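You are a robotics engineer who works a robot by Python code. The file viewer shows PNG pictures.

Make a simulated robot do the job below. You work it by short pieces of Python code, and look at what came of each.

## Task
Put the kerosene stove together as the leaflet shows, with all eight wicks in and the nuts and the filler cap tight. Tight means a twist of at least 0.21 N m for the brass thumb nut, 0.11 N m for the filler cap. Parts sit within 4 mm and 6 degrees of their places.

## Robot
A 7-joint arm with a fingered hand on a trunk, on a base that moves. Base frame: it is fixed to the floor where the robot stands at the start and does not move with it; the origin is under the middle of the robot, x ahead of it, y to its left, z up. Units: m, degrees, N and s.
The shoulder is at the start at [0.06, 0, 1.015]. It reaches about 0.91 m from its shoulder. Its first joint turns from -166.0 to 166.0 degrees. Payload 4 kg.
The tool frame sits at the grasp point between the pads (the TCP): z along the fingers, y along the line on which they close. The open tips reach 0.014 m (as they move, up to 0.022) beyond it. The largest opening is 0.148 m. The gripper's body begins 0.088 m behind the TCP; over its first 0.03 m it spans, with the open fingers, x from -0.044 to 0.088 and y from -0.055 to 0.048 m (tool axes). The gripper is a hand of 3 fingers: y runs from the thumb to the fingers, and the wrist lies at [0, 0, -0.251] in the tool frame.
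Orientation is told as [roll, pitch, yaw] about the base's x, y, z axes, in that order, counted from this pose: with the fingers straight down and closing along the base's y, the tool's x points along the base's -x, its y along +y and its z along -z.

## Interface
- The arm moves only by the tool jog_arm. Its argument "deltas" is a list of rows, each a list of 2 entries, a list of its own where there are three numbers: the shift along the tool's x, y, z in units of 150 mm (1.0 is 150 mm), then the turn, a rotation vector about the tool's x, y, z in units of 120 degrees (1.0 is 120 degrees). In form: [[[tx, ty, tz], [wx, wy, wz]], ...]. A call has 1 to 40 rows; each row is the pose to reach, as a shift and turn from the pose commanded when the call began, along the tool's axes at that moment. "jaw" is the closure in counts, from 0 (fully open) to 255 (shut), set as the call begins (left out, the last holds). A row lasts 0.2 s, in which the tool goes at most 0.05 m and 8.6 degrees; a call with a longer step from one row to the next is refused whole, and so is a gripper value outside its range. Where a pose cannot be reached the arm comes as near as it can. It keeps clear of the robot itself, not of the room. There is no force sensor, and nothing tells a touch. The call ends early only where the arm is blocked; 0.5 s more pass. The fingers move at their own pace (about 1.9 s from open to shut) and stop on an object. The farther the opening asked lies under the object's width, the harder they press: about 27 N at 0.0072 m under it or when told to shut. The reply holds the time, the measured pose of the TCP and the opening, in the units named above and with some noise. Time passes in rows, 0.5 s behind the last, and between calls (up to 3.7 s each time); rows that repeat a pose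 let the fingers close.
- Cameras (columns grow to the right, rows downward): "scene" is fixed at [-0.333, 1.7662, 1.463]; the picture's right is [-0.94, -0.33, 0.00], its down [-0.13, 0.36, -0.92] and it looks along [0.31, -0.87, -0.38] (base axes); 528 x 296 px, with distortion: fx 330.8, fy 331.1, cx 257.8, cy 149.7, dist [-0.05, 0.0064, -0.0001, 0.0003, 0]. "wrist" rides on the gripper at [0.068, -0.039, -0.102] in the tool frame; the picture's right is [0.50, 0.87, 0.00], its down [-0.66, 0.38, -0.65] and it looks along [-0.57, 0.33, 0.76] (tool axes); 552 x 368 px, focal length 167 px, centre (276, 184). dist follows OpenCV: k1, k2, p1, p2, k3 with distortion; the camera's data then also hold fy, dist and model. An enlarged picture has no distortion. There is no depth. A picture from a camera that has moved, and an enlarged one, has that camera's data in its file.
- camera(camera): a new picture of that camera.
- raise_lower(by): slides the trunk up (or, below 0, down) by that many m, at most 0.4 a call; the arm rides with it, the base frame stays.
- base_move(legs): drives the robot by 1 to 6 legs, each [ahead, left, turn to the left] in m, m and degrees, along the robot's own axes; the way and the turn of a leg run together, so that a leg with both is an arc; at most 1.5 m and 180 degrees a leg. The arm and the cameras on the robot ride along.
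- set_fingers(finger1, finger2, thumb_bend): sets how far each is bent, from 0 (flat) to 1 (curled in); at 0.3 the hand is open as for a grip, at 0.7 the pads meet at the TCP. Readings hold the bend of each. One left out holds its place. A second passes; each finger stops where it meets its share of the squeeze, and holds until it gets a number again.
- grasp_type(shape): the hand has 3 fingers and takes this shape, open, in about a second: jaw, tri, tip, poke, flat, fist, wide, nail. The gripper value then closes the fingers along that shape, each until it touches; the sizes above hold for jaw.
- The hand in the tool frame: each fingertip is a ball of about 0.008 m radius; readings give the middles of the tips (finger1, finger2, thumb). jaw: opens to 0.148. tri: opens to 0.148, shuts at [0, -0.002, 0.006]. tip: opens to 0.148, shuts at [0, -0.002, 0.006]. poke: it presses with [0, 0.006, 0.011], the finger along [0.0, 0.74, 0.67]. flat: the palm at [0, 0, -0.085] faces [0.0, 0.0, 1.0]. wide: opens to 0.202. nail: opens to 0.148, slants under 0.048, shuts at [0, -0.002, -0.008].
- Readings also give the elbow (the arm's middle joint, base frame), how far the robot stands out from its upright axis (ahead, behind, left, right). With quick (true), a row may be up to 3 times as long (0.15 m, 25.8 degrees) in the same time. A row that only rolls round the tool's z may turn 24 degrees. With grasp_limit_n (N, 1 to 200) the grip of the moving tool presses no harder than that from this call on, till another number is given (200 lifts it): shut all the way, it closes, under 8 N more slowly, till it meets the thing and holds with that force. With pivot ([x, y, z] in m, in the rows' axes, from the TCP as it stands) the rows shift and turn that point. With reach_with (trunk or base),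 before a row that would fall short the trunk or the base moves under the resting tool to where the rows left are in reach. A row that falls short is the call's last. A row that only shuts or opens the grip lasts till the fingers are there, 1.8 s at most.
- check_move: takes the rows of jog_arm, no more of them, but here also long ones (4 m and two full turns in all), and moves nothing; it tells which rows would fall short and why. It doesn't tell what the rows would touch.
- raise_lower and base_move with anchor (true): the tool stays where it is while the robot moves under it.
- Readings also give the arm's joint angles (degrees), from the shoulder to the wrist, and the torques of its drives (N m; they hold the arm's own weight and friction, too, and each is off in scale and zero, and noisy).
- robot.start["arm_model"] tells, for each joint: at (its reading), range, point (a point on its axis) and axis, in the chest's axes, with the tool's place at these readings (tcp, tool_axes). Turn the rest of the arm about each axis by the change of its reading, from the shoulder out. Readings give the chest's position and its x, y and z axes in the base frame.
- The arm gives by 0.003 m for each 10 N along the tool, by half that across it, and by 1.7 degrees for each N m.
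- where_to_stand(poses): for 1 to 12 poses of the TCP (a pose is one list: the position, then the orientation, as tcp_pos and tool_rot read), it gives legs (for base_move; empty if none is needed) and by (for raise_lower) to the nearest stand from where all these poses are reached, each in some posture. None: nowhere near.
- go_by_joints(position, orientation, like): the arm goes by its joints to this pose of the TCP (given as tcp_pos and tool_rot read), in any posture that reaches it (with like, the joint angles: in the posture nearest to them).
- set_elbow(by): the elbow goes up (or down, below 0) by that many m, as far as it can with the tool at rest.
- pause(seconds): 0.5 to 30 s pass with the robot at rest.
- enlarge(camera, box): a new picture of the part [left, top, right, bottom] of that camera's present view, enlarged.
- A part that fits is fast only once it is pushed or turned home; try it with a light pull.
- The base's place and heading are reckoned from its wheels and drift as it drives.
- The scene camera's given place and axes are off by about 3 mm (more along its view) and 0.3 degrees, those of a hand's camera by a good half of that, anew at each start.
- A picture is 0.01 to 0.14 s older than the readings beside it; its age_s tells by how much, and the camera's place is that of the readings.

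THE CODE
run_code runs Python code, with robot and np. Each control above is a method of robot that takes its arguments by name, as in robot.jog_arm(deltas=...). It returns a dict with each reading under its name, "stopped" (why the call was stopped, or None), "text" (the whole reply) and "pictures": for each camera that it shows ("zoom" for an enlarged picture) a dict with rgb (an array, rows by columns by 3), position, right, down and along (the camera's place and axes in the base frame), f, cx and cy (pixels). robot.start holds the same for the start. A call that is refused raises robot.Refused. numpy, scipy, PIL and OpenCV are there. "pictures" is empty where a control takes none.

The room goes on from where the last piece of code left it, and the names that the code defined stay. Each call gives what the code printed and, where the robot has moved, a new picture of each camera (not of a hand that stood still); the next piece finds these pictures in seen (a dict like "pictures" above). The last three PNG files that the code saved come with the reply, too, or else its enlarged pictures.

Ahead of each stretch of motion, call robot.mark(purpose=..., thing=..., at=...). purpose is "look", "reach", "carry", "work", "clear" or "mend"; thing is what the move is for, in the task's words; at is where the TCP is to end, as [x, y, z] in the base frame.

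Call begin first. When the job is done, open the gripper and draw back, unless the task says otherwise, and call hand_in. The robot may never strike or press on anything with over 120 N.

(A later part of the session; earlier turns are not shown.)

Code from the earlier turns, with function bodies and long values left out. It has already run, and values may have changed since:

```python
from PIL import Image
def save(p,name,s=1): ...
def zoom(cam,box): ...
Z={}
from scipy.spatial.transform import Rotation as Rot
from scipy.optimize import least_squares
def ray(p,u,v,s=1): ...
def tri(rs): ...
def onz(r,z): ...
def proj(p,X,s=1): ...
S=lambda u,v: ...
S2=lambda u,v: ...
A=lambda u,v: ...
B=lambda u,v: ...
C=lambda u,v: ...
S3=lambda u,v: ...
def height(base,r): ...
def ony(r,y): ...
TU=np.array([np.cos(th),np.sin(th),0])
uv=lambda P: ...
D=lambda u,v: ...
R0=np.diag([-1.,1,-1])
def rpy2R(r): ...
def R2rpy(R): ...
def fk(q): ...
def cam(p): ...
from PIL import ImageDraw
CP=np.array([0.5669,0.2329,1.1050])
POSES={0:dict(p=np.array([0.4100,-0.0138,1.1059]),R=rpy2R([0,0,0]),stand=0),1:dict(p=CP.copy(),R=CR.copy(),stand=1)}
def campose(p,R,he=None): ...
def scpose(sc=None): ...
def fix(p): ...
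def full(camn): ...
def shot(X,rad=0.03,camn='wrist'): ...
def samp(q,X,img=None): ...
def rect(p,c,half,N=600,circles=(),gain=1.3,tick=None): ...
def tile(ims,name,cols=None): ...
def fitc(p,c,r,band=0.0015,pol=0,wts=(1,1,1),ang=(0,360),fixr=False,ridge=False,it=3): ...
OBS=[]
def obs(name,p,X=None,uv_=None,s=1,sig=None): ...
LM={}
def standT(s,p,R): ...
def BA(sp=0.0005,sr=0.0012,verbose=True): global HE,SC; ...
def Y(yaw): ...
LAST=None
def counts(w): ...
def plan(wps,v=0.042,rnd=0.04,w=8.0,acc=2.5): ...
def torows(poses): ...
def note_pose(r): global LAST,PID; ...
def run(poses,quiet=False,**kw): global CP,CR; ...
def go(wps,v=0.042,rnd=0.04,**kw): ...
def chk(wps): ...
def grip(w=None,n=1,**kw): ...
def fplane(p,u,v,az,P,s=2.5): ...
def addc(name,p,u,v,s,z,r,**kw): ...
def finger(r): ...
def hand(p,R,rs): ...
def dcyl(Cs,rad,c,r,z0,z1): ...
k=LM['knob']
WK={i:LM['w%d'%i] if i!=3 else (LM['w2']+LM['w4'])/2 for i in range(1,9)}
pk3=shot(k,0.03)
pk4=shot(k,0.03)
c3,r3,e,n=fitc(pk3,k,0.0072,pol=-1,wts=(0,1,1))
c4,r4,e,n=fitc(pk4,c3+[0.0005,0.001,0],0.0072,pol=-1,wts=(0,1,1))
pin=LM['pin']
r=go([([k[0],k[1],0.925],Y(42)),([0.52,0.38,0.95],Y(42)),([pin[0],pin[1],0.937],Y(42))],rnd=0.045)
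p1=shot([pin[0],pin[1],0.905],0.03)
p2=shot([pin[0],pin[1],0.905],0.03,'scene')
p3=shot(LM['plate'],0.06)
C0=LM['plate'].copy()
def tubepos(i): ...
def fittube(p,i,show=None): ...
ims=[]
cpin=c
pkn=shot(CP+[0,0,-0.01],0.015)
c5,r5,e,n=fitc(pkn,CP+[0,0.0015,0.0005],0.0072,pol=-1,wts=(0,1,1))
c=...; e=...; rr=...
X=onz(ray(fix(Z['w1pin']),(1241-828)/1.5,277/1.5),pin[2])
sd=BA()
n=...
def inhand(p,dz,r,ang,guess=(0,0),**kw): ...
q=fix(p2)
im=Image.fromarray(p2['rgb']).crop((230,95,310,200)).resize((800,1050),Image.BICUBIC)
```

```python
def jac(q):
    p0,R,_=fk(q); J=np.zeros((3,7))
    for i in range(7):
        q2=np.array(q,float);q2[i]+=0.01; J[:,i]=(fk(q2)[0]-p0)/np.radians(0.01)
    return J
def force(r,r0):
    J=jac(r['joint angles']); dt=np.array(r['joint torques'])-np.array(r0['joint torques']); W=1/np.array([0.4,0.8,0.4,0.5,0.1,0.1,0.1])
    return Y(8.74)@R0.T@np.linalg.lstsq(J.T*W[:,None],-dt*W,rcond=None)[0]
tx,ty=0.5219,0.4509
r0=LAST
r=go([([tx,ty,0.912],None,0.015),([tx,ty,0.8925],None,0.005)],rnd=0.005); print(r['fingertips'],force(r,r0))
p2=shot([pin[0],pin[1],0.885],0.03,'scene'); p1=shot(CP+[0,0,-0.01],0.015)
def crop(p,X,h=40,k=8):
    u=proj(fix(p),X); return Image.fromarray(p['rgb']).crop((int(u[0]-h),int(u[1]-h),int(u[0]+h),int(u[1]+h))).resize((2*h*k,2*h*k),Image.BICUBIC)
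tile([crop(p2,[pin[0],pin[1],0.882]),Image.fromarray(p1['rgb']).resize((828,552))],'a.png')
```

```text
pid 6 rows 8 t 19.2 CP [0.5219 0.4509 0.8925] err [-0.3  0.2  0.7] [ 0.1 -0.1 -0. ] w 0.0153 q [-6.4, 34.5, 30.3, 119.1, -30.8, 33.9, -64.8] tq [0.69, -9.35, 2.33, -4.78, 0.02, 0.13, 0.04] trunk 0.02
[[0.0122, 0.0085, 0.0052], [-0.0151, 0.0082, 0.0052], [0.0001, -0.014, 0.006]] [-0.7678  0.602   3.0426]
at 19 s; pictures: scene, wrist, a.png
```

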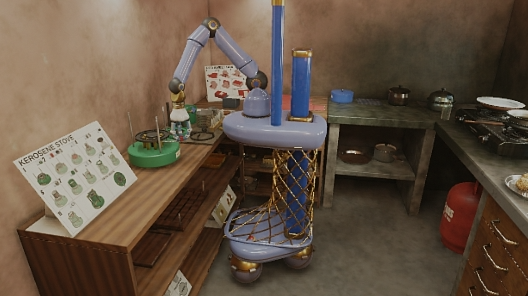

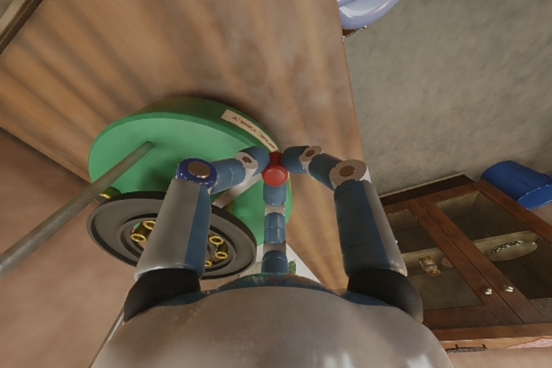

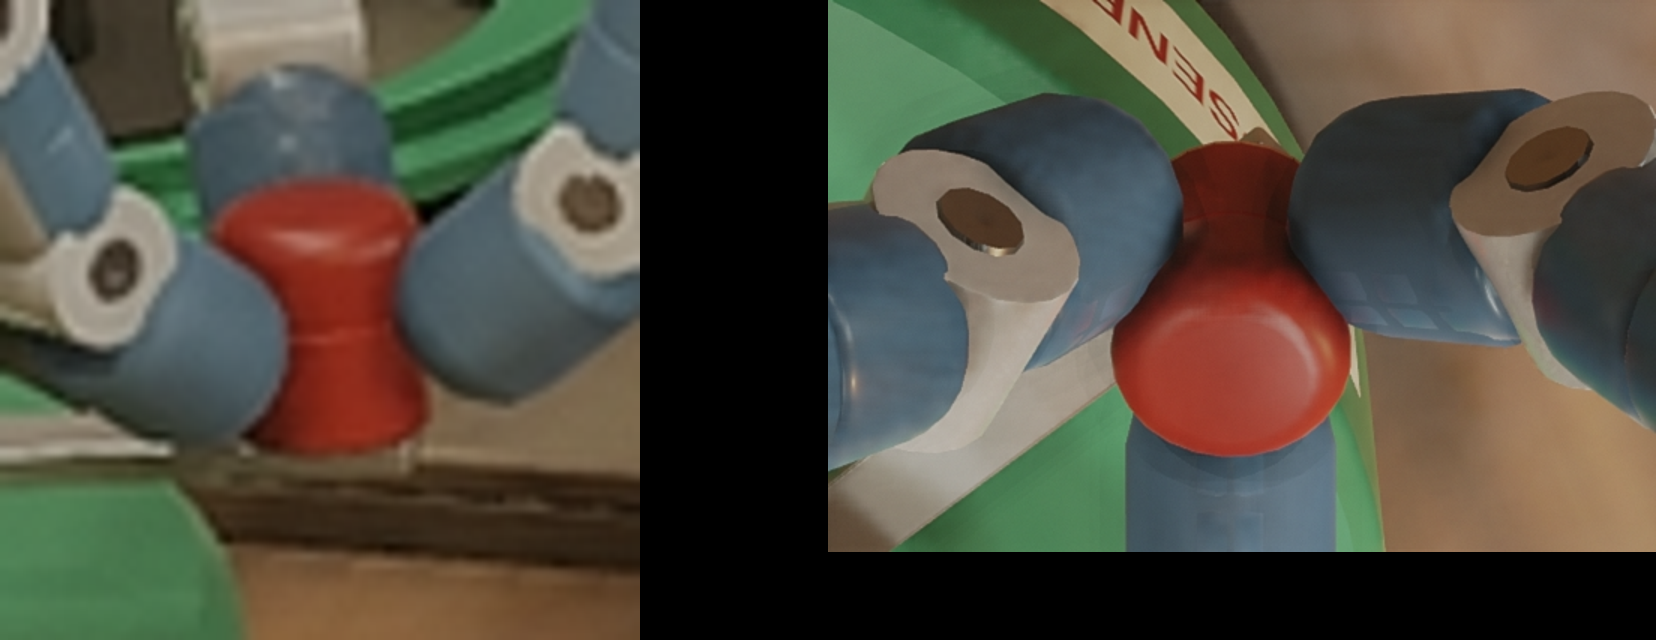

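```python
robot.mark(purpose='work',thing='red knob',at=[tx,ty,0.889])
pa=p2
r=go([([tx,ty,0.889],None,0.003)]); print(r['fingertips'],force(r,r0))
p2=shot([pin[0],pin[1],0.885],0.03,'scene'); p1=shot(CP+[0,0,-0.01],0.015)
tile([crop(pa,[pin[0],pin[1],0.882],30,8),crop(p2,[pin[0],pin[1],0.882],30,8),Image.fromarray(p1['rgb'])],'a.png')
print(inhand(p1,-0.0235,0.0099,(215,290),(0,0.001),pol=-1,wts=(1,-1,-0.3),fixr=True,band=0.002))
```

```text
pid 7 rows 3 t 20.2 CP [0.5219 0.4509 0.889 ] err [-1.3  0.3  2.8] [ 0.1 -0.1 -0.2] w 0.0163 q [-6.5, 34.6, 30.2, 119.2, -30.9, 33.7, -64.6] tq [1.16, -7.71, 1.29, -3.76, -0.1, 0.36, 0.05] trunk 0.02
[[0.0122, 0.0085, 0.0052], [-0.0135, 0.0076, 0.0054], [0.0, -0.0125, 0.0047]] [-1.2353  1.7775  7.7584]
(array([ 0.0027,  0.0007, -0.0235]), 0.0099, 0.2806928409975068, 29)
at 20 s; pictures: scene, wrist, a.png
```

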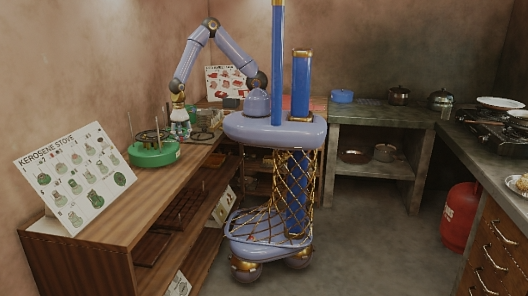

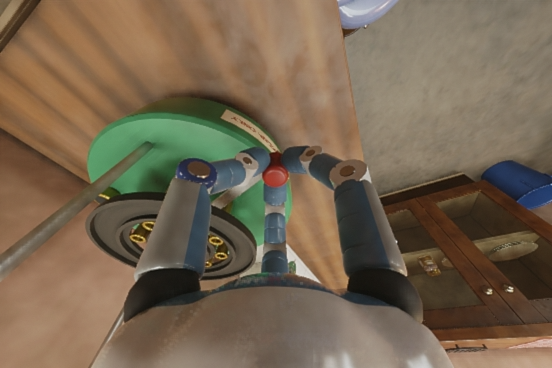

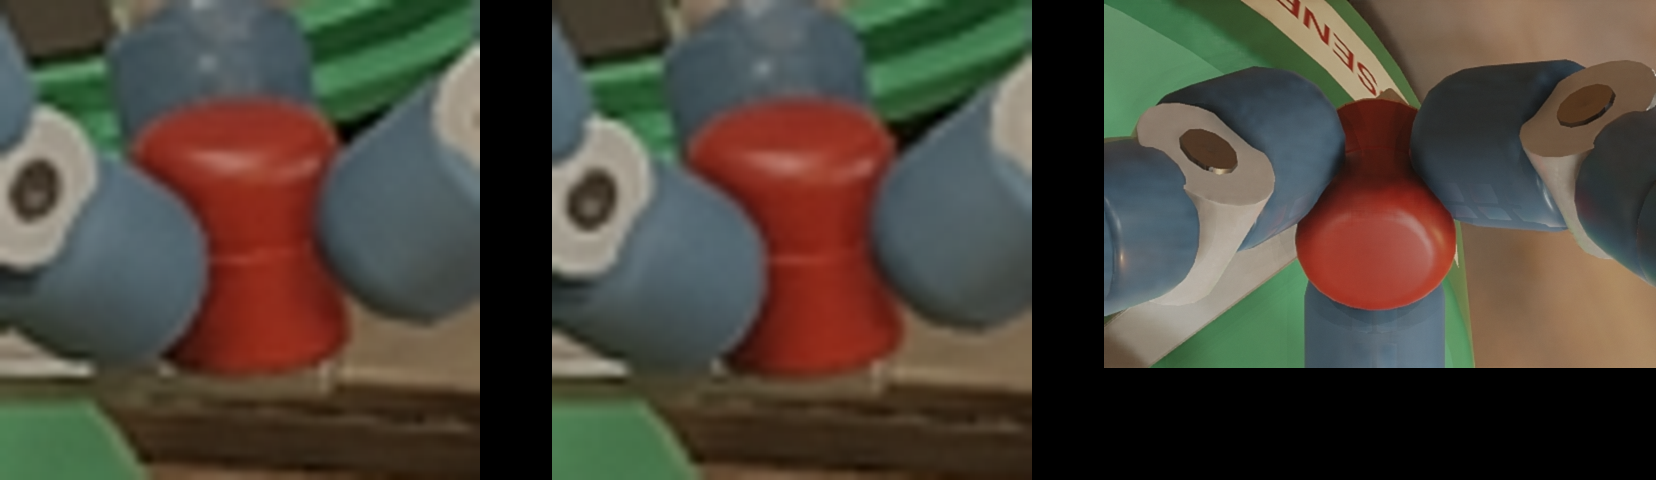

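```python
T=np.array([LM['t%d'%i] for i in range(1,7)]); a=np.radians(45*np.arange(1,7))
f=lambda x:(np.stack([x[0]+x[2]*np.cos(a+x[3]),x[1]+x[2]*np.sin(a+x[3])],1)-T[:,:2]).ravel()
x=least_squares(f,[0.649,0.51,0.043,0]).x; print(x,np.degrees(x[3]),f(x)*1000,T[:,2])
C0=np.array([x[0],x[1],0.901])
def rodsxy():
    d=LM['rod3'][:2]-C0[:2]; return [C0[:2]+Rot.from_rotvec([0,0,a]).as_matrix()[:2,:2]@d for a in np.radians([120,240,0])]
print(rodsxy(),np.linalg.norm(LM['rod3'][:2]-C0[:2]),np.linalg.norm(LM['neck'][:2]-C0[:2]))
print('plate',fitc(Z['w1p'],[C0[0],C0[1],0.905],0.083,band=0.003,ang=(-30,100)))
print('tank top', [onz(ray(fix(Z['c3']),*q,2.5),0.848) for q in [(402,461),(671,517),(732,390)]])
print('cap',fitc(Z['w1c'],LM['cap'],0.014,band=0.002,ang=(-60,60)),fitc(Z['w0b'],LM['cap'],0.014,band=0.002,ang=(-60,100)))
print('wall',uv(onz(ray(fix(Z['w1a']),300,635,2.5),0.782)),uv(onz(ray(fix(Z['w1a']),0,512,2.5),0.782)))
SH=np.array([0.2185,0.194,1.135])
def clear_stove(H):
    Cs,rad=H
    d=dict(plate=dcyl(Cs,rad,C0,0.084,0.895,0.906),rods=min(dcyl(Cs,rad,r_,0.004,0.84,1.025) for r_ in rodsxy()),wall=(0.918-Cs@TU-rad).min(),table=(Cs[:,2]-rad-0.786).min())
    m=np.linalg.norm(Cs-LM['neck'],axis=1)>0.032
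    d['tank']=dcyl(Cs[m],rad[m],C0,0.13,0.78,0.848)
    return d
NK=np.array([LM['neck'][0],LM['neck'][1],0.859])
def pose_tilt(centre,az,tilt,phase,ctool):
    """wrist leans toward azimuth az; phase = tool-frame azimuth that points along az when upright"""
    R=Y(az-180+phase); ax=np.array([-np.sin(np.radians(az)),np.cos(np.radians(az)),0])
    R=Rot.from_rotvec(ax*np.radians(tilt)).as_matrix()@R
    return centre-R@ctool,R
def longest(ok,azs):
    best=(0,None,None);s=None
    for i,o in enumerate(list(ok)+[False]):
        if o and s is None:s=i
        if not o and s is not None:
            if azs[i-1]-azs[s]>best[0]: best=(azs[i-1]-azs[s],azs[s],azs[i-1])
            s=None
    return best
azs=np.arange(-150,60,4)
print('three fingers')
for tilt in (10,15,20,25):
    res=[]
    for ph in range(0,360,20):
        ok=[]
        for az in azs:
            p_,R_=pose_tilt(NK,az,tilt,ph,np.array([0,0,0.006])); d=clear_stove(hand(p_,R_,0.026))
            ok.append(min(d.values())>0.002 and np.linalg.norm(p_-0.251*R_[:,2]-SH)<0.655)
        res.append((longest(ok,azs),ph))
    print(tilt,sorted(res,key=lambda t:-t[0][0])[:3])
print('pinch')
for third,ph in ((2,270),(0,30),(1,150)):
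    e=np.array([np.cos(np.radians(ph)),np.sin(np.radians(ph)),0]); ct=-e*0.0118+[0,0,0.006]
    for tilt in (10,15,20,25,30,35,40,50):
        ok=[];rs=[0.028]*3; rs[third]=0.082
        for az in azs:
            p_,R_=pose_tilt(NK,az,tilt,ph,ct); d=clear_stove(hand(p_,R_,rs))
            ok.append(min(d.values())>0.002 and np.linalg.norm(p_-0.251*R_[:,2]-SH)<0.655)
        print(third,tilt,longest(ok,azs),end='; ')
    print()
```

```text
Traceback (most recent call last):
  File "code26", line 2, in <module>
    T=np.array([LM['t%d'%i] for i in range(1,7)]); a=np.radians(45*np.arange(1,7))
                ~~^^^^^^^^^
KeyError: 't1'
at 20 s; pictures: none, as the robot has not moved
```

```python
def lmz(n,z):
    if n in LM: return LM[n]
    o=[o for o in OBS if o[0]==n and o[1]!='s'][-1]; return onz(ray(fix(dict(f=1,cx=0,cy=0,pid=o[1])),*o[2]),z)
T=np.array([lmz('t%d'%i,0.901) for i in range(1,7)]); a=np.radians(45*np.arange(1,7))
f=lambda x:(np.stack([x[0]+x[2]*np.cos(a+x[3]),x[1]+x[2]*np.sin(a+x[3])],1)-T[:,:2]).ravel()
x=least_squares(f,[0.649,0.51,0.043,0]).x; print(x,np.degrees(x[3]),f(x)*1000,T[:,2])
C0=np.array([x[0],x[1],0.901])
def rodsxy():
    d=LM['rod3'][:2]-C0[:2]; return [C0[:2]+Rot.from_rotvec([0,0,a]).as_matrix()[:2,:2]@d for a in np.radians([120,240,0])]
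print(rodsxy(),np.linalg.norm(LM['rod3'][:2]-C0[:2]),np.linalg.norm(LM['neck'][:2]-C0[:2]))
print('plate',fitc(Z['w1p'],[C0[0],C0[1],0.905],0.083,band=0.003,ang=(-30,100)))
print('tank top', [onz(ray(fix(Z['c3']),*q,2.5),0.848) for q in [(402,461),(671,517),(732,390)]])
print('cap',fitc(Z['w1c'],LM['cap'],0.014,band=0.002,ang=(-60,60)),fitc(Z['w0b'],LM['cap'],0.014,band=0.002,ang=(-60,100)))
print('wall',uv(onz(ray(fix(Z['w1a']),300,635,2.5),0.782)),uv(onz(ray(fix(Z['w1a']),0,512,2.5),0.782)))
SH=np.array([0.2185,0.194,1.135]); RODS=rodsxy()
def clear_stove(H):
    Cs,rad=H
    d=dict(plate=dcyl(Cs,rad,C0,0.084,0.895,0.906),rods=min(dcyl(Cs,rad,r_,0.004,0.84,1.025) for r_ in RODS),wall=(0.918-Cs@TU-rad).min(),table=(Cs[:,2]-rad-0.786).min())
    m=np.linalg.norm(Cs-LM['neck'],axis=1)>0.032
    d['tank']=dcyl(Cs[m],rad[m],C0,0.13,0.78,0.848)
    return d
NK=np.array([LM['neck'][0],LM['neck'][1],0.859])
def pose_tilt(centre,az,tilt,phase,ctool):
    """wrist leans toward azimuth az; phase = tool-frame azimuth that points along az when upright"""
    R=Y(az-180+phase); ax=np.array([-np.sin(np.radians(az)),np.cos(np.radians(az)),0])
    R=Rot.from_rotvec(ax*np.radians(tilt)).as_matrix()@R
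    return centre-R@ctool,R
def longest(ok,azs):
    best=(0,None,None);s=None
    for i,o in enumerate(list(ok)+[False]):
        if o and s is None:s=i
        if not o and s is not None:
            if azs[i-1]-azs[s]>best[0]: best=(int(azs[i-1]-azs[s]),int(azs[s]),int(azs[i-1]))
            s=None
    return best
azs=np.arange(-150,60,4)
print('three fingers')
for tilt in (10,15,20,25):
    res=[]
    for ph in range(0,360,20):
        ok=[]
        for az in azs:
            p_,R_=pose_tilt(NK,az,tilt,ph,np.array([0,0,0.006])); d=clear_stove(hand(p_,R_,0.026))
            ok.append(min(d.values())>0.002 and np.linalg.norm(p_-0.251*R_[:,2]-SH)<0.655)
        res.append((longest(ok,azs),ph))
    print(tilt,sorted(res,key=lambda t:-t[0][0])[:3])
print('pinch')
for third,ph in ((2,270),(0,30),(1,150)):
    e=np.array([np.cos(np.radians(ph)),np.sin(np.radians(ph)),0]); ct=-e*0.0118+[0,0,0.006]
    for tilt in (0,10,15,20,25,30,35,40,50):
        ok=[];rs=[0.028]*3; rs[third]=0.082
        for az in azs:
            p_,R_=pose_tilt(NK,az,tilt,ph,ct); d=clear_stove(hand(p_,R_,rs))
            ok.append(min(d.values())>0.002 and np.linalg.norm(p_-0.251*R_[:,2]-SH)<0.655)
        print(third,tilt,longest(ok,azs),end='; ')
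    print()
```

```text
[0.6501 0.5103 0.0433 0.0222] 1.2742599927556995 [ 0.0673  0.1944 -0.1582 -0.3547 -0.0678 -0.1152  0.0734  0.5764 -0.0274 -0.1494  0.1127 -0.1516] [0.901  0.9006 0.9007 0.9013 0.901  0.901 ]
[array([0.7408, 0.5495]), array([0.5708, 0.5693]), array([0.6387, 0.4122])] 0.09883594105367777 0.10331520203176041
plate (array([0.6511, 0.5118, 0.905 ]), np.float64(0.08212100640740934), 0.13648501511825256, 40)
tank top [array([0.7372, 0.5517, 0.848 ]), array([0.5684, 0.5681, 0.848 ]), array([0.6374, 0.4119, 0.848 ])]
cap (array([0.6058, 0.0648, 0.7987]), np.float64(0.015512748083772112), 0.087016800771441, 100) (array([0.6065, 0.065 , 0.7987]), np.float64(0.015199855168007316), 0.17326581990848977, 91)
wall [0.918 0.383 0.782] [0.916 0.232 0.782]
three fingers
10 [((0, None, None), 0), ((0, None, None), 20), ((0, None, None), 40)]
15 [((0, None, None), 0), ((0, None, None), 20), ((0, None, None), 40)]
20 [((0, None, None), 0), ((0, None, None), 20), ((0, None, None), 40)]
25 [((0, None, None), 0), ((0, None, None), 20), ((0, None, None), 40)]
pinch
2 0 (0, None, None); 2 10 (20, -46, -26); 2 15 (28, -50, -22); 2 20 (32, -54, -22); 2 25 (20, -58, -38); 2 30 (20, -66, -46); 2 35 (20, -70, -50); 2 40 (20, -74, -54); 2 50 (0, None, None); 
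0 0 (0, None, None); 0 10 (0, None, None); 0 15 (0, None, None); 0 20 (0, None, None); 0 25 (0, None, None); 0 30 (0, None, None); 0 35 (4, -70, -66); 0 40 (8, -74, -66); 0 50 (0, None, None); 
1 0 (0, None, None); 1 10 (20, -46, -26); 1 15 (28, -50, -22); 1 20 (32, -54, -22); 1 25 (20, -58, -38); 1 30 (20, -66, -46); 1 35 (20, -70, -50); 1 40 (20, -74, -54); 1 50 (0, None, None);
at 20 s; pictures: none, as the robot has not moved
```

```python
def clear_stove(H):
    Cs,rad=H
    d=dict(plate=min(dcyl(Cs,rad,C0,0.083,0.895,0.906),dcyl(Cs,rad,C0,0.033,0.895,0.91)),rods=min(dcyl(Cs,rad,r_,0.004,0.84,1.025) for r_ in RODS),wall=(0.916-Cs@TU-rad).min(),table=(Cs[:,2]-rad-0.786).min())
    m=np.linalg.norm(Cs-LM['neck'],axis=1)>0.032
    d['tank']=dcyl(Cs[m],rad[m],C0,0.13,0.78,0.848)
    return d
NK[2]=0.861
azs=np.arange(-150,20,3)
for third,ph in ((2,270),(0,30),(1,150)):
    e=np.array([np.cos(np.radians(ph)),np.sin(np.radians(ph)),0]); ct=-e*0.0122+[0,0,0.006]
    for tilt in (35,40,45,50,55,60,70):
        ok=[];why=[];rs=[0.029]*3; rs[third]=0.082
        for az in azs:
            p_,R_=pose_tilt(NK,az,tilt,ph+180,ct); d=clear_stove(hand(p_,R_,rs)); d['reach']=0.657-np.linalg.norm(p_-0.251*R_[:,2]-SH)
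            ok.append(min(d.values())>0.002); why.append(min(d,key=d.get))
        b=longest(ok,azs)
        print(third,tilt,b,(why[list(azs).index(b[1])-1],why[list(azs).index(b[2])+1]) if b[0] else why[25],end='; ')
    print()
```

```text
2 35 (3, -99, -96) ('plate', 'plate'); 2 40 (51, -102, -51) ('plate', 'wall'); 2 45 (54, -108, -54) ('plate', 'wall'); 2 50 (54, -111, -57) ('plate', 'wall'); 2 55 (60, -117, -57) ('plate', 'wall'); 2 60 (63, -123, -60) ('rods', 'wall'); 2 70 (0, None, None) tank; 
0 35 (3, -99, -96) ('plate', 'rods'); 0 40 (33, -84, -51) ('rods', 'wall'); 0 45 (33, -87, -54) ('rods', 'wall'); 0 50 (33, -90, -57) ('rods', 'wall'); 0 55 (39, -96, -57) ('rods', 'wall'); 0 60 (42, -102, -60) ('rods', 'wall'); 0 70 (0, None, None) tank; 
1 35 (3, -99, -96) ('plate', 'plate'); 1 40 (51, -102, -51) ('plate', 'wall'); 1 45 (54, -108, -54) ('plate', 'wall'); 1 50 (54, -111, -57) ('plate', 'wall'); 1 55 (60, -117, -57) ('plate', 'wall'); 1 60 (63, -123, -60) ('rods', 'wall'); 1 70 (0, None, None) tank;
at 20 s; pictures: none, as the robot has not moved
```

```python
E=Z['w0e']; ims=[]
def tri_circle(views,z0,r0,band=0.003,**kw):
    rs=[];out=[]
    for p_,u,v,s in views:
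        X=onz(ray(fix(p_),u,v,s),z0); c,rr,e,n=fitc(p_,X,r0,band=band,it=5,**kw); out.append((p_,c,rr,e,n)); q=fix(p_); d=c-q['position']; rs.append((q['position'],d/np.linalg.norm(d)))
    X,e=tri(rs); print(X,e,[(round(rr*(fix(p_)['position'][2]-X[2])/(fix(p_)['position'][2]-z0)*1000,1),round(e_,2),n) for p_,c,rr,e_,n in out])
    for p_,c,rr,e_,n in out: ims.append(rect(p_,c,r0*1.25,330,[(c[0],c[1],rr)]))
    return X,out
OUT,o1=tri_circle([(E,630,330,2),(Z['c2'],740,214,2.5)],0.875,0.053,ridge=True,pol=1,band=0.005)
INN,o2=tri_circle([(E,305,198,2),(Z['c2'],861,157,2.5)],0.875,0.034,ridge=True,pol=1,band=0.005)
DRM,o3=tri_circle([(E,405,555,2),(Z['c2'],453,141,2.5)],0.885,0.075,band=0.008)
RNG,o4=tri_circle([(Z['w1b'],600,520,2.5),(Z['w0b'],487,545,2)],0.801,0.085,band=0.006,wts=(-1,1.5,-0.5),pol=-1)
TRV,o5=tri_circle([(Z['w1c'],830,520,2.5),(Z['w0b'],665,248,2)],0.791,0.067,band=0.005,wts=(1,0,-1),pol=1)
tile(ims,'a.png',4)
SP=[onz(ray(fix(Z['c2']),*q,2.5),0.785) for q in [(228,420),(330,425),(433,430)]]; print(SP)
print(tri([ray(fix(E),664,724,2),ray(fix(Z['c2']),402,80,2.5)]))
```

```text
[ 0.6411 -0.0155  0.8752] [0.1, 0.1] [(np.float64(53.2), 0.13, 102), (np.float64(53.0), 0.24, 21)]
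[ 0.6411 -0.129   0.8703] [0.2, 0.2] [(np.float64(32.7), 0.12, 106), (np.float64(32.8), 0.21, 25)]
[ 0.8037 -0.0586  0.8777] [3.8, 3.8] [(np.float64(78.8), 0.46, 21), (np.float64(75.6), 0.28, 28)]
[0.7221 0.1742 0.816 ] [0.4, 0.4] [(np.float64(80.7), 0.47, 12), (np.float64(83.2), 0.28, 46)]
[0.5694 0.1619 0.7863] [0.3, 0.3] [(np.float64(73.1), 0.14, 71), (np.float64(72.3), 0.23, 36)]
[array([0.8515, 0.0657, 0.785 ]), array([0.8064, 0.057 , 0.785 ]), array([0.7612, 0.0482, 0.785 ])]
(array([0.7577, 0.0528, 0.9399]), [0.2, 0.2])
at 20 s; pictures: a.png
```

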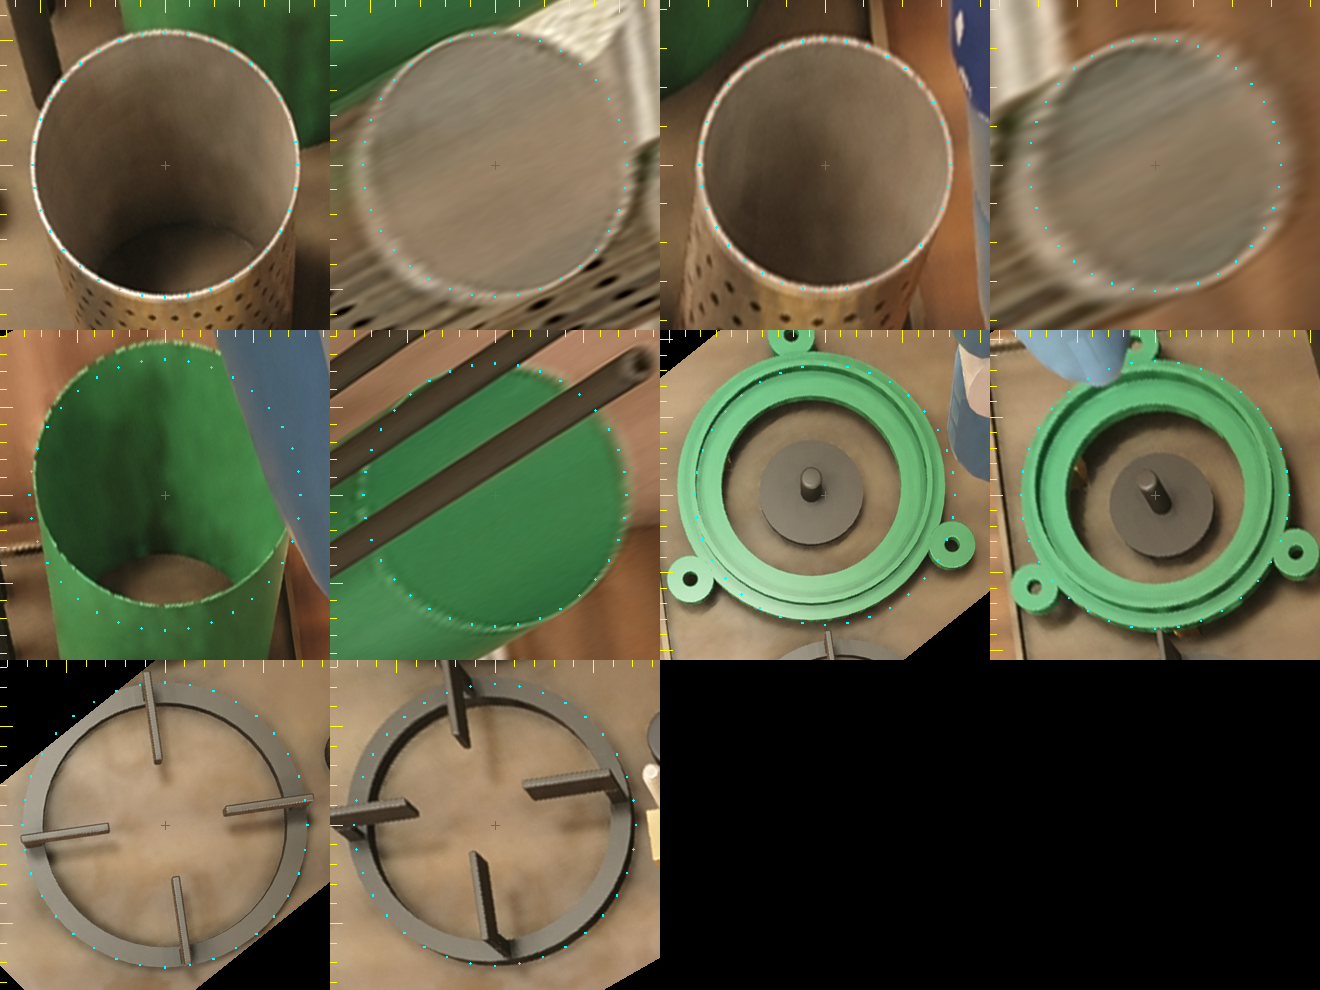

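```python
DRM=np.array([0.808,-0.05,0.885]); RNG=np.array([0.733,0.181,0.806]); TRV=np.array([0.5694,0.162,0.791])
PRESENT=dict(outer=(OUT,0.054,0.875),inner=(INN,0.0335,0.87),drum=(DRM,0.077,0.885),ring=(RNG,0.086,0.807),ear1=(LM['ear1'],0.015,0.802),ear2=(LM['ear2'],0.015,0.802),disc=(LM['disc'],0.006,0.811),
  nutA=(LM['nutA'],0.014,0.801),nutB=(LM['nutB'],0.014,0.801),nutC=(LM['nutC'],0.014,0.801))
for i in range(3): PRESENT['sp%d'%(i+1)]=(SP[i],0.009,0.94)
for i in WK: PRESENT['w%d'%i]=(WK[i],0.004,0.861)
def clear_tray(H,skip=()):
    d={n:dcyl(*H,c,r_,0.78,z) for n,(c,r_,z) in PRESENT.items() if n not in skip}
    d['block']=min(dcyl(*H,WK[1]+(WK[8]-WK[1])*t,0.012,0.78,0.813) for t in np.linspace(-0.02,1.02,40))
    if 'trivet' not in skip:
        d['trivet']=min([dcyl(*H,TRV,0.072,0.78,0.791)]+[dcyl(*H,TRV+rr*np.array([np.cos(a),np.sin(a),0]),0.002,0.78,0.813) for a in np.radians(7+90*np.arange(4)) for rr in np.linspace(0.03,0.073,8)])
    d['wall']=(0.916-H[0]@TU-H[1]).min(); return d
def worst(d,n=2): return [(k_,round(d[k_]*1000,1)) for k_ in sorted(d,key=d.get)[:n]]
CT=np.array([0,0.0123,0.006]); CAP=np.array([0.606,0.0649,0.795])
def capR(centre,az,tilt=42): return pose_tilt(np.array(centre),az,tilt,90,CT)
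for az in range(-180,181,15):
    p_,R_=capR(CAP,az); print(az,[worst(clear_tray(hand(p_,R_,[0.031,0.031,rt]))) for rt in (0.035,0.06)])
```

```text
-180 [[('trivet', np.float64(-11.4)), ('w7', np.float64(-10.6))], [('trivet', np.float64(-11.4)), ('w7', np.float64(-10.6))]]
-165 [[('trivet', np.float64(-11.0)), ('outer', np.float64(-6.4))], [('trivet', np.float64(-11.0)), ('outer', np.float64(-6.4))]]
-150 [[('outer', np.float64(-15.6)), ('trivet', np.float64(-9.9))], [('outer', np.float64(-15.6)), ('trivet', np.float64(-9.9))]]
-135 [[('outer', np.float64(-29.0)), ('block', np.float64(-11.9))], [('outer', np.float64(-29.0)), ('block', np.float64(-11.9))]]
-120 [[('outer', np.float64(-40.0)), ('block', np.float64(-14.8))], [('outer', np.float64(-40.0)), ('block', np.float64(-14.8))]]
-105 [[('outer', np.float64(-45.3)), ('block', np.float64(-14.6))], [('outer', np.float64(-45.3)), ('block', np.float64(-14.6))]]
-90 [[('outer', np.float64(-41.7)), ('block', np.float64(-12.5))], [('outer', np.float64(-41.7)), ('block', np.float64(-12.5))]]
-75 [[('outer', np.float64(-31.3)), ('block', np.float64(-6.3))], [('outer', np.float64(-31.3)), ('block', np.float64(-6.3))]]
-60 [[('outer', np.float64(-31.3)), ('block', np.float64(5.0))], [('outer', np.float64(-31.3)), ('block', np.float64(5.0))]]
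-45 [[('outer', np.float64(-40.3)), ('trivet', np.float64(4.7))], [('outer', np.float64(-40.3)), ('block', np.float64(14.1))]]
-30 [[('outer', np.float64(-45.4)), ('trivet', np.float64(5.7))], [('outer', np.float64(-45.4)), ('trivet', np.float64(10.4))]]
-15 [[('outer', np.float64(-40.7)), ('sp3', np.float64(-6.5))], [('outer', np.float64(-40.7)), ('sp3', np.float64(-6.5))]]
0 [[('outer', np.float64(-31.0)), ('sp3', np.float64(-9.9))], [('outer', np.float64(-31.0)), ('sp3', np.float64(-9.9))]]
15 [[('outer', np.float64(-17.3)), ('trivet', np.float64(-4.1))], [('outer', np.float64(-17.3)), ('w8', np.float64(-5.3))]]
30 [[('outer', np.float64(-7.7)), ('trivet', np.float64(-5.1))], [('outer', np.float64(-7.7)), ('trivet', np.float64(-5.1))]]
45 [[('trivet', np.float64(-4.9)), ('outer', np.float64(1.3))], [('trivet', np.float64(-4.9)), ('w7', np.float64(-0.3))]]
60 [[('trivet', np.float64(-7.1)), ('outer', np.float64(6.9))], [('trivet', np.float64(-7.1)), ('outer', np.float64(6.7))]]
75 [[('trivet', np.float64(-10.6)), ('outer', np.float64(1.2))], [('trivet', np.float64(-10.6)), ('outer', np.float64(-6.3))]]
90 [[('outer', np.float64(-5.7)), ('trivet', np.float64(-1.0))], [('outer', np.float64(-18.9)), ('trivet', np.float64(-1.0))]]
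105 [[('outer', np.float64(-9.7)), ('block', np.float64(-4.7))], [('outer', np.float64(-27.4)), ('block', np.float64(-4.7))]]
120 [[('block', np.float64(-14.5)), ('outer', np.float64(-10.0))], [('outer', np.float64(-28.1)), ('block', np.float64(-14.5))]]
135 [[('block', np.float64(-14.6)), ('w8', np.float64(-13.9))], [('outer', np.float64(-20.5)), ('block', np.float64(-14.6))]]
150 [[('block', np.float64(-14.6)), ('w8', np.float64(-4.9))], [('block', np.float64(-14.6)), ('outer', np.float64(-8.2))]]
165 [[('block', np.float64(-11.9)), ('w7', np.float64(-11.5))], [('block', np.float64(-11.9)), ('w7', np.float64(-11.5))]]
180 [[('trivet', np.float64(-11.4)), ('w7', np.float64(-10.6))], [('trivet', np.float64(-11.4)), ('w7', np.float64(-10.6))]]
at 20 s; pictures: none, as the robot has not moved
```

```python
res=[]
for tilt in (38,42,46,50):
  for az in range(35,106,3):
    p_,R_=capR(CAP+[0,0,0.0005],az,tilt)
    for rt in (0.025,0.035,0.045):
        d=clear_tray(hand(p_,R_,[0.029,0.029,rt])); res.append((round(min(d.values())*1000,1),tilt,az,rt,worst(d,3)))
for r_ in sorted(res,key=lambda t:-t[0])[:6]: print(r_)
print('upright')
res=[]
for yaw in range(-180,180,5):
    R_=Y(yaw); d=clear_tray(hand(CAP-R_@CT,R_,[0.029,0.029,0.035])); res.append((round(min(d.values())*1000,1),yaw,worst(d,3)))
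for r_ in sorted(res,key=lambda t:-t[0])[:10]: print(r_)
for az in (-48,-43,-38,-33,-28):
    for tilt in (0,4):
        p_,R_=pose_tilt(NK+[0,0,0.002],az,tilt,270,CT); print(az,tilt,R2rpy(R_),worst(clear_stove(hand(p_,R_,[0.029,0.029,0.04]))))
```

```text
(np.float64(0.6), 46, 95, 0.025, [('outer', np.float64(0.6)), ('trivet', np.float64(0.8)), ('block', np.float64(2.2))])
(np.float64(0.6), 50, 95, 0.025, [('trivet', np.float64(0.6)), ('block', np.float64(2.4)), ('outer', np.float64(2.5))])
(np.float64(0.5), 50, 98, 0.025, [('block', np.float64(0.5)), ('outer', np.float64(2.0)), ('trivet', np.float64(2.3))])
(np.float64(0.1), 46, 98, 0.025, [('outer', np.float64(0.1)), ('block', np.float64(0.3)), ('trivet', np.float64(2.4))])
(np.float64(-1.0), 46, 92, 0.025, [('trivet', np.float64(-1.0)), ('outer', np.float64(1.2)), ('block', np.float64(4.1))])
(np.float64(-1.2), 50, 92, 0.025, [('trivet', np.float64(-1.2)), ('outer', np.float64(3.1)), ('block', np.float64(4.3))])
upright
(np.float64(2.0), 75, [('trivet', np.float64(2.0)), ('outer', np.float64(3.4)), ('w7', np.float64(9.4))])
(np.float64(0.9), 80, [('trivet', np.float64(0.9)), ('outer', np.float64(2.2)), ('block', np.float64(12.2))])
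(np.float64(-1.9), 85, [('outer', np.float64(-1.9)), ('trivet', np.float64(0.1)), ('block', np.float64(15.1))])
(np.float64(-2.3), 70, [('outer', np.float64(-2.3)), ('trivet', np.float64(3.1)), ('w7', np.float64(5.8))])
(np.float64(-5.0), -175, [('trivet', np.float64(-5.0)), ('block', np.float64(-4.7)), ('w8', np.float64(-0.7))])
(np.float64(-5.0), -170, [('trivet', np.float64(-5.0)), ('block', np.float64(-3.9)), ('w7', np.float64(1.7))])
(np.float64(-5.0), -165, [('trivet', np.float64(-5.0)), ('block', np.float64(-2.9)), ('w7', np.float64(-0.1))])
(np.float64(-5.0), -160, [('trivet', np.float64(-5.0)), ('block', np.float64(-1.6)), ('w7', np.float64(-0.7))])
(np.float64(-5.0), -130, [('trivet', np.float64(-5.0)), ('outer', np.float64(-1.2)), ('block', np.float64(11.6))])
(np.float64(-5.1), -180, [('block', np.float64(-5.1)), ('trivet', np.float64(-5.0)), ('w8', np.float64(-4.3))])
-48 0 [ 0.  0. 42.] [('plate', np.float64(-2.9)), ('tank', np.float64(14.6))]
-48 4 [ 4.  0. 42.] [('plate', np.float64(0.1)), ('tank', np.float64(15.0))]
-43 0 [ 0.  0. 47.] [('plate', np.float64(1.1)), ('tank', np.float64(14.6))]
-43 4 [ 4.  0. 47.] [('plate', np.float64(4.0)), ('tank', np.float64(15.0))]
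-38 0 [ 0.  0. 52.] [('plate', np.float64(5.1)), ('tank', np.float64(14.6))]
-38 4 [ 4.  0. 52.] [('plate', np.float64(7.9)), ('tank', np.float64(15.0))]
-33 0 [ 0.  0. 57.] [('plate', np.float64(1.7)), ('tank', np.float64(14.6))]
-33 4 [ 4.  0. 57.] [('plate', np.float64(4.6)), ('tank', np.float64(15.0))]
-28 0 [ 0.  0. 62.] [('plate', np.float64(-2.3)), ('tank', np.float64(14.6))]
-28 4 [ 4.  0. 62.] [('plate', np.float64(0.7)), ('tank', np.float64(15.0))]
at 20 s; pictures: none, as the robot has not moved
```

```python
Rc=Y(76); pc=CAP-Rc@CT
wps=[([tx,ty,0.945],None),([0.56,0.25,0.945],Y(60)),([pc[0],pc[1],0.945],Rc),([pc[0],pc[1],0.875],Rc)]
print(chk(wps+[(pc,Rc)]))
print(worst(clear_tray(hand(np.array([pc[0],pc[1],0.875]),Rc,0.029))))
robot.mark(purpose='clear',thing='red knob',at=[tx,ty,0.945])
r=go([([tx,ty,0.893],None,0.004)],w=0.042)
robot.mark(purpose='reach',thing='filler cap',at=list(map(float,pc)))
r=go(wps); print(r['bend'],r['fingertips'])
p1=shot(LM['cap'],0.02); Z['cap1']=p1
c,rr,e,n=fitc(p1,LM['cap'],0.0148,band=0.002); print(c,rr,e,n)
p2=shot([pin[0],pin[1],0.885],0.03,'scene')
tile([rect(p1,LM['cap'],0.025,500,[(c[0],c[1],rr)]),crop(p2,[pin[0],pin[1],0.882],30,8)],'a.png')
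```

```text
every row is in reach
fingertips at the last pose, as now bent (base frame): [[0.608, 0.052, 0.797], [0.614, 0.077, 0.797], [0.631, 0.059, 0.797]]
[('outer', np.float64(6.2)), ('w7', np.float64(27.8))]
pid 8 rows 3 t 22.0 CP [0.5219 0.4509 0.893 ] err [0.6 1.  1.8] [ 0.1 -0.2 -0.1] w 0.0413 q [-6.4, 34.4, 30.3, 119.1, -30.8, 34.0, -64.8] tq [0.11, -9.35, 3.01, -5.46, 0.19, 0.21, 0.06] trunk 0.02
pid 9 rows 14 t 25.3 CP [0.6179 0.0619 0.875 ] err [-0.4 -1.5 -0.4] [0.2 0.1 0.2] w 0.0412 q [54.6, 41.1, 34.2, 113.9, -37.9, 36.7, -152.9] tq [0.15, -10.52, 3.36, -4.94, 0.1, 0.06, 0.09] trunk 0.02
[0.59, 0.58, 0.59] [[0.0257, 0.0149, 0.0048], [-0.0249, 0.0149, 0.0063], [0.0, -0.0289, 0.0066]]
[0.6067 0.0661 0.7987] 0.01408472325120524 0.03710013510107007 44
at 25 s; pictures: scene, wrist, a.png
```

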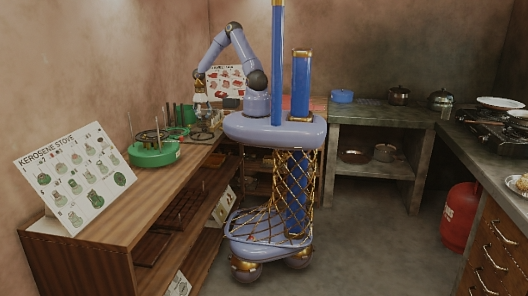

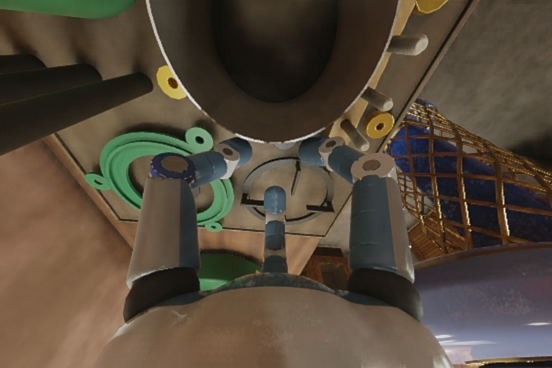

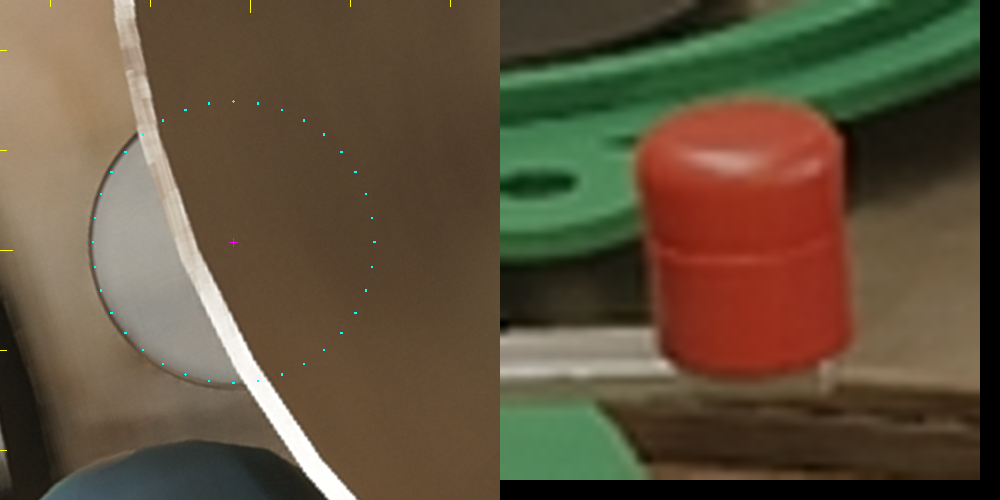

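```python
ims=[]
def look_c(name,X,r0,rad=0.02,add=True,band=0.002,**kw):
    p_=shot(X,rad); c,rr,e,n=fitc(p_,X,r0,band=band,**kw); print(name,c,round(rr*1000,2),round(e,2),n); ims.append(rect(p_,X,max(r0*1.5,0.008),300,[(c[0],c[1],rr)]))
    if add and n>55: obs(name,p_,c,sig=0.0006)
    return c,p_
look_c('nutB',LM['nutB'],0.0042,pol=1); look_c('nutC',LM['nutC'],0.0042,pol=1); look_c('ear1',LM['ear1'],0.0147,pol=-1,wts=(-1,1.5,-0.5))
look_c('outer',OUT,0.0532,rad=0.06,ridge=True,pol=1,band=0.003,ang=(30,200))
obs('outer',o1[0][0],o1[0][1])
tile(ims,'a.png')
sd=BA(); print(LM['cap'],LM['outer'],LM['neck'])
```

```text
nutB [0.513  0.0232 0.8018] 4.3 0.08 113
nutC [0.722  0.0411 0.801 ] 4.34 0.09 89
ear1 [0.699  0.0926 0.8016] 15.0 0.06 87
outer [ 0.6407 -0.0148  0.8752] 53.45 0.09 88
HE mm [ 0.0586  0.5815 -0.018 ] +- [0.8414 0.832  1.4768] deg [-0.0324  0.0922  0.0542] 
SC [ 0.379   0.5849 -0.2871] [ 0.2566  0.0828 -0.2472] stands {0: array([-2.7011, -0.5893, -1.4794]), 1: array([0., 0., 0.])}
rms 0.4167334438163785 worst [('knob', 0, np.float64(1.3)), ('rod3', 's', np.float64(1.2)), ('nutB', 's', np.float64(0.8)), ('plate', 's', np.float64(0.8)), ('nutA', 's', np.float64(0.8))]
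[0.6055 0.0654 0.7985] [ 0.6399 -0.0148  0.876 ] [0.731  0.4477 0.8619]
at 25 s; pictures: a.png
```

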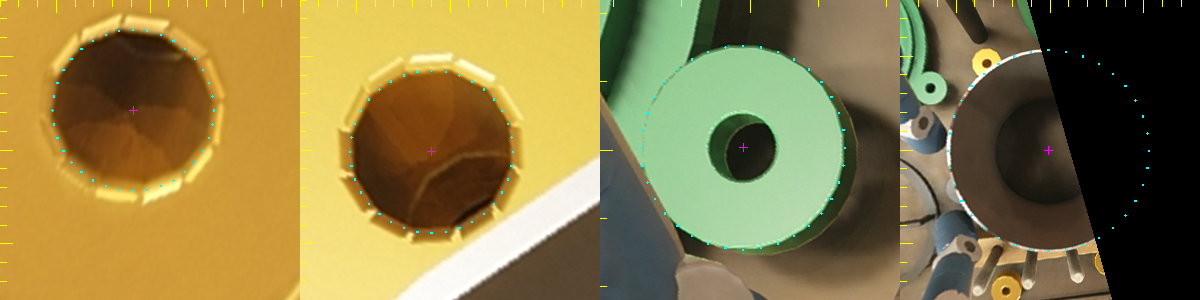

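```python
CAP=np.array([0.6057,0.0653,0.7945]); pc=CAP-Rc@CT
r=go([(pc,Rc,0.02)])
r=robot.set_fingers(finger1=0.68,finger2=0.68); note_pose(r); print(r['text'])
p2=shot(CAP,0.03,'scene'); p1=shot(CAP,0.03)
tile([crop(p2,CAP,50,6),Image.fromarray(p1['rgb']).resize((828,552))],'a.png')
```

```text
pid 10 rows 6 t 26.7 CP [0.6176 0.0623 0.8005] err [ 1.4 -0.2  2.7] [ 0.2 -0.   0.1] w 0.0413 q [48.5, 50.0, 26.3, 112.2, -44.9, 28.4, -147.0] tq [0.01, -9.48, 2.56, -3.0, 0.09, 0.09, 0.11] trunk 0.02
clock: 27.9
tcp_pos: [0.6173, 0.0617, 0.8062]
tool_rot: [0.2, 0.3, 76.1]
width: 0.0289
shape: fingers
bend: [0.62, 0.59, 0.59]
fingertips: [[0.0179, 0.0114, 0.0088], [-0.0246, 0.0131, 0.0084], [0.0, -0.0289, 0.0066]]
joint angles: [48.2, 49.6, 26.2, 112.3, -44.9, 29.0, -146.8]
joint torques: [-1.07, -7.97, 2.99, -4.06, 0.09, -0.63, 0.02]
elbow: [0.4429, 0.031, 1.3261]
trunk travel left (down, up): [-0.57, 0.02]
robot x, y, heading: [0.1575, 0.1862, 8.7]
stands out: [0.502, 0.327, 0.336, 0.297]
chest position: [0.159, 0.1841, 1.1348]
chest axes: [[0.9884, 0.1518, 0.0007], [-0.1518, 0.9884, -0.0002], [-0.0007, 0.0001, 1.0]]
at 28 s; pictures: scene, wrist, a.png
```

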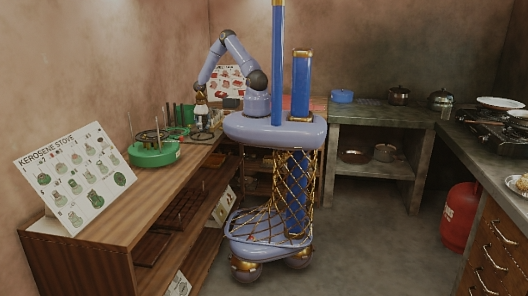

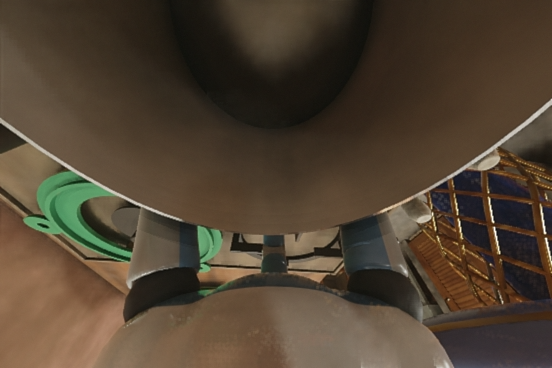

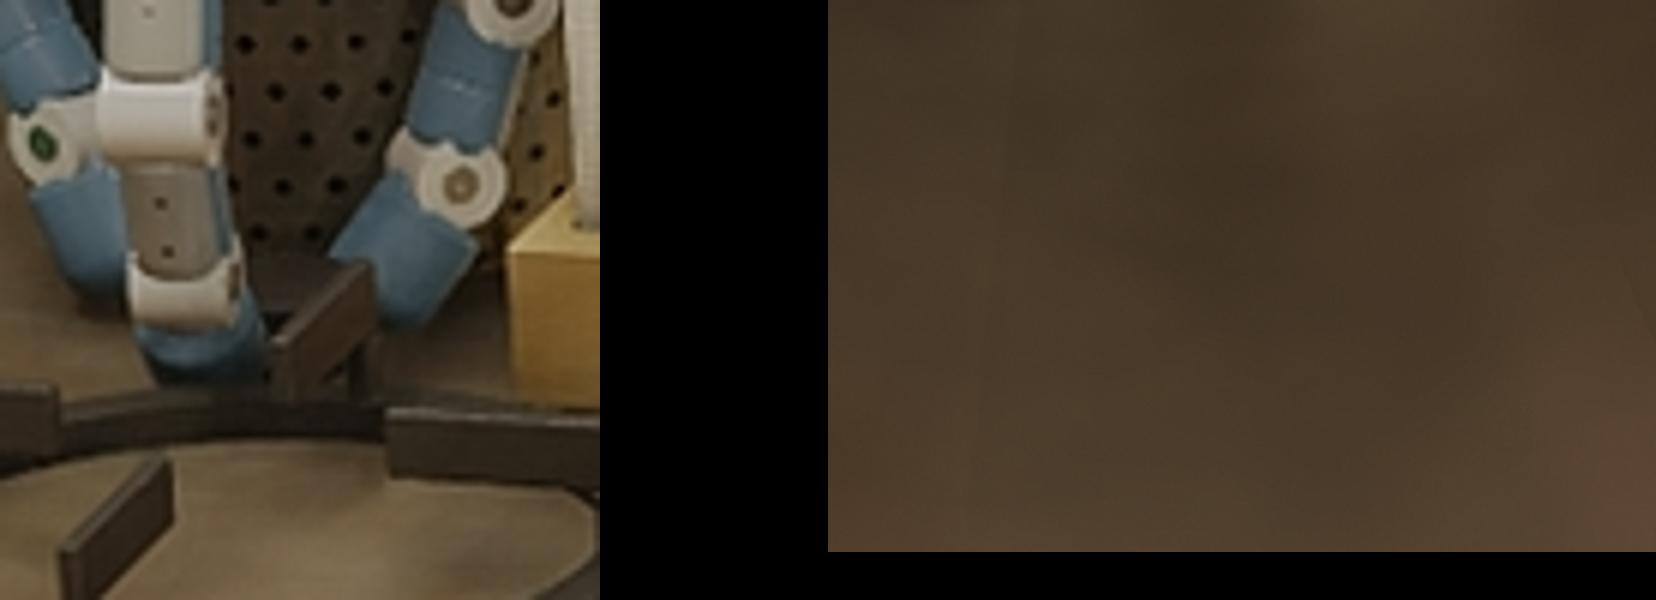

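```python
P=np.array(LAST['tcp_pos']); tips=np.array(LAST['fingertips'])@Rc.T+P; print(tips)
print('finger2 to trivet centre',np.linalg.norm(tips[1,:2]-TRV[:2]))
q=fix(p2); u0=proj(q,CAP); h=40;kk=12
im=Image.fromarray(np.clip(p2['rgb']*1.7,0,255).astype(np.uint8)).crop((int(u0[0]-h),int(u0[1]-h),int(u0[0]+h),int(u0[1]+h))).resize((2*h*kk,2*h*kk),Image.BICUBIC); d=ImageDraw.Draw(im)
o=np.array([int(u0[0]-h),int(u0[1]-h)])
for t in tips:
    for z,col in ((t[2],(255,0,0)),(0.785,(0,255,0))):
        u=(proj(q,[t[0],t[1],z])-o)*kk; d.ellipse([u[0]-4,u[1]-4,u[0]+4,u[1]+4],fill=col)
for a in np.linspace(0,6.28,30):
    u=(proj(q,LM['cap']+0.0153*np.array([np.cos(a),np.sin(a),0]))-o)*kk; d.ellipse([u[0]-2,u[1]-2,u[0]+2,u[1]+2],fill=(255,255,0))
im.save('a.png')
```

```text
[[0.6019 0.0471 0.7974]
 [0.6105 0.0887 0.7978]
 [0.6453 0.0547 0.7996]]
finger2 to trivet centre 0.08402254073516043
at 28 s; pictures: a.png
```

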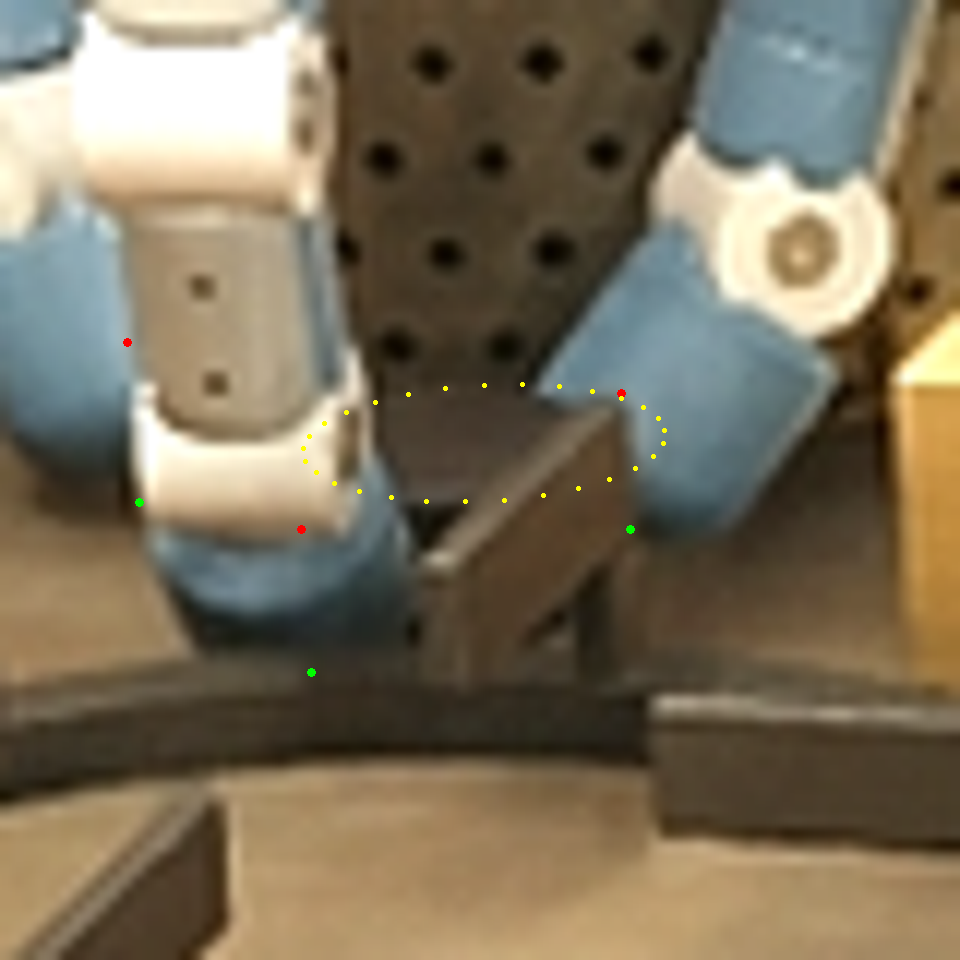

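```python
robot.mark(purpose='mend',thing='filler cap',at=[float(pc[0]),float(pc[1]),0.806])
r=run([(np.array([pc[0],pc[1],z]),Rc) for z in (0.8035,0.806,0.806)]); print(r['bend'],r['fingertips'])
p2=shot(CAP,0.03,'scene')
def cropg(p,X,h=40,k=8,g=1.6):
    u=proj(fix(p),X); return Image.fromarray(np.clip(p['rgb']*g,0,255).astype(np.uint8)).crop((int(u[0]-h),int(u[1]-h),int(u[0]+h),int(u[1]+h))).resize((2*h*k,2*h*k),Image.BICUBIC)
cropg(p2,CAP,40,10).save('a.png')
```

```text
pid 12 rows 3 t 29.0 CP [0.6176 0.0623 0.806 ] err [1.  1.  1.1] [0.2 0.  0.1] w 0.0284 q [48.7, 49.4, 26.7, 112.5, -44.6, 28.8, -147.1] tq [0.55, -10.69, 3.25, -3.89, 0.16, 0.17, 0.01] trunk 0.02
[0.61, 0.59, 0.59] [[0.0201, 0.0098, 0.0098], [-0.0237, 0.0107, 0.0097], [0.0, -0.0289, 0.0066]]
at 29 s; pictures: scene, wrist, a.png
```

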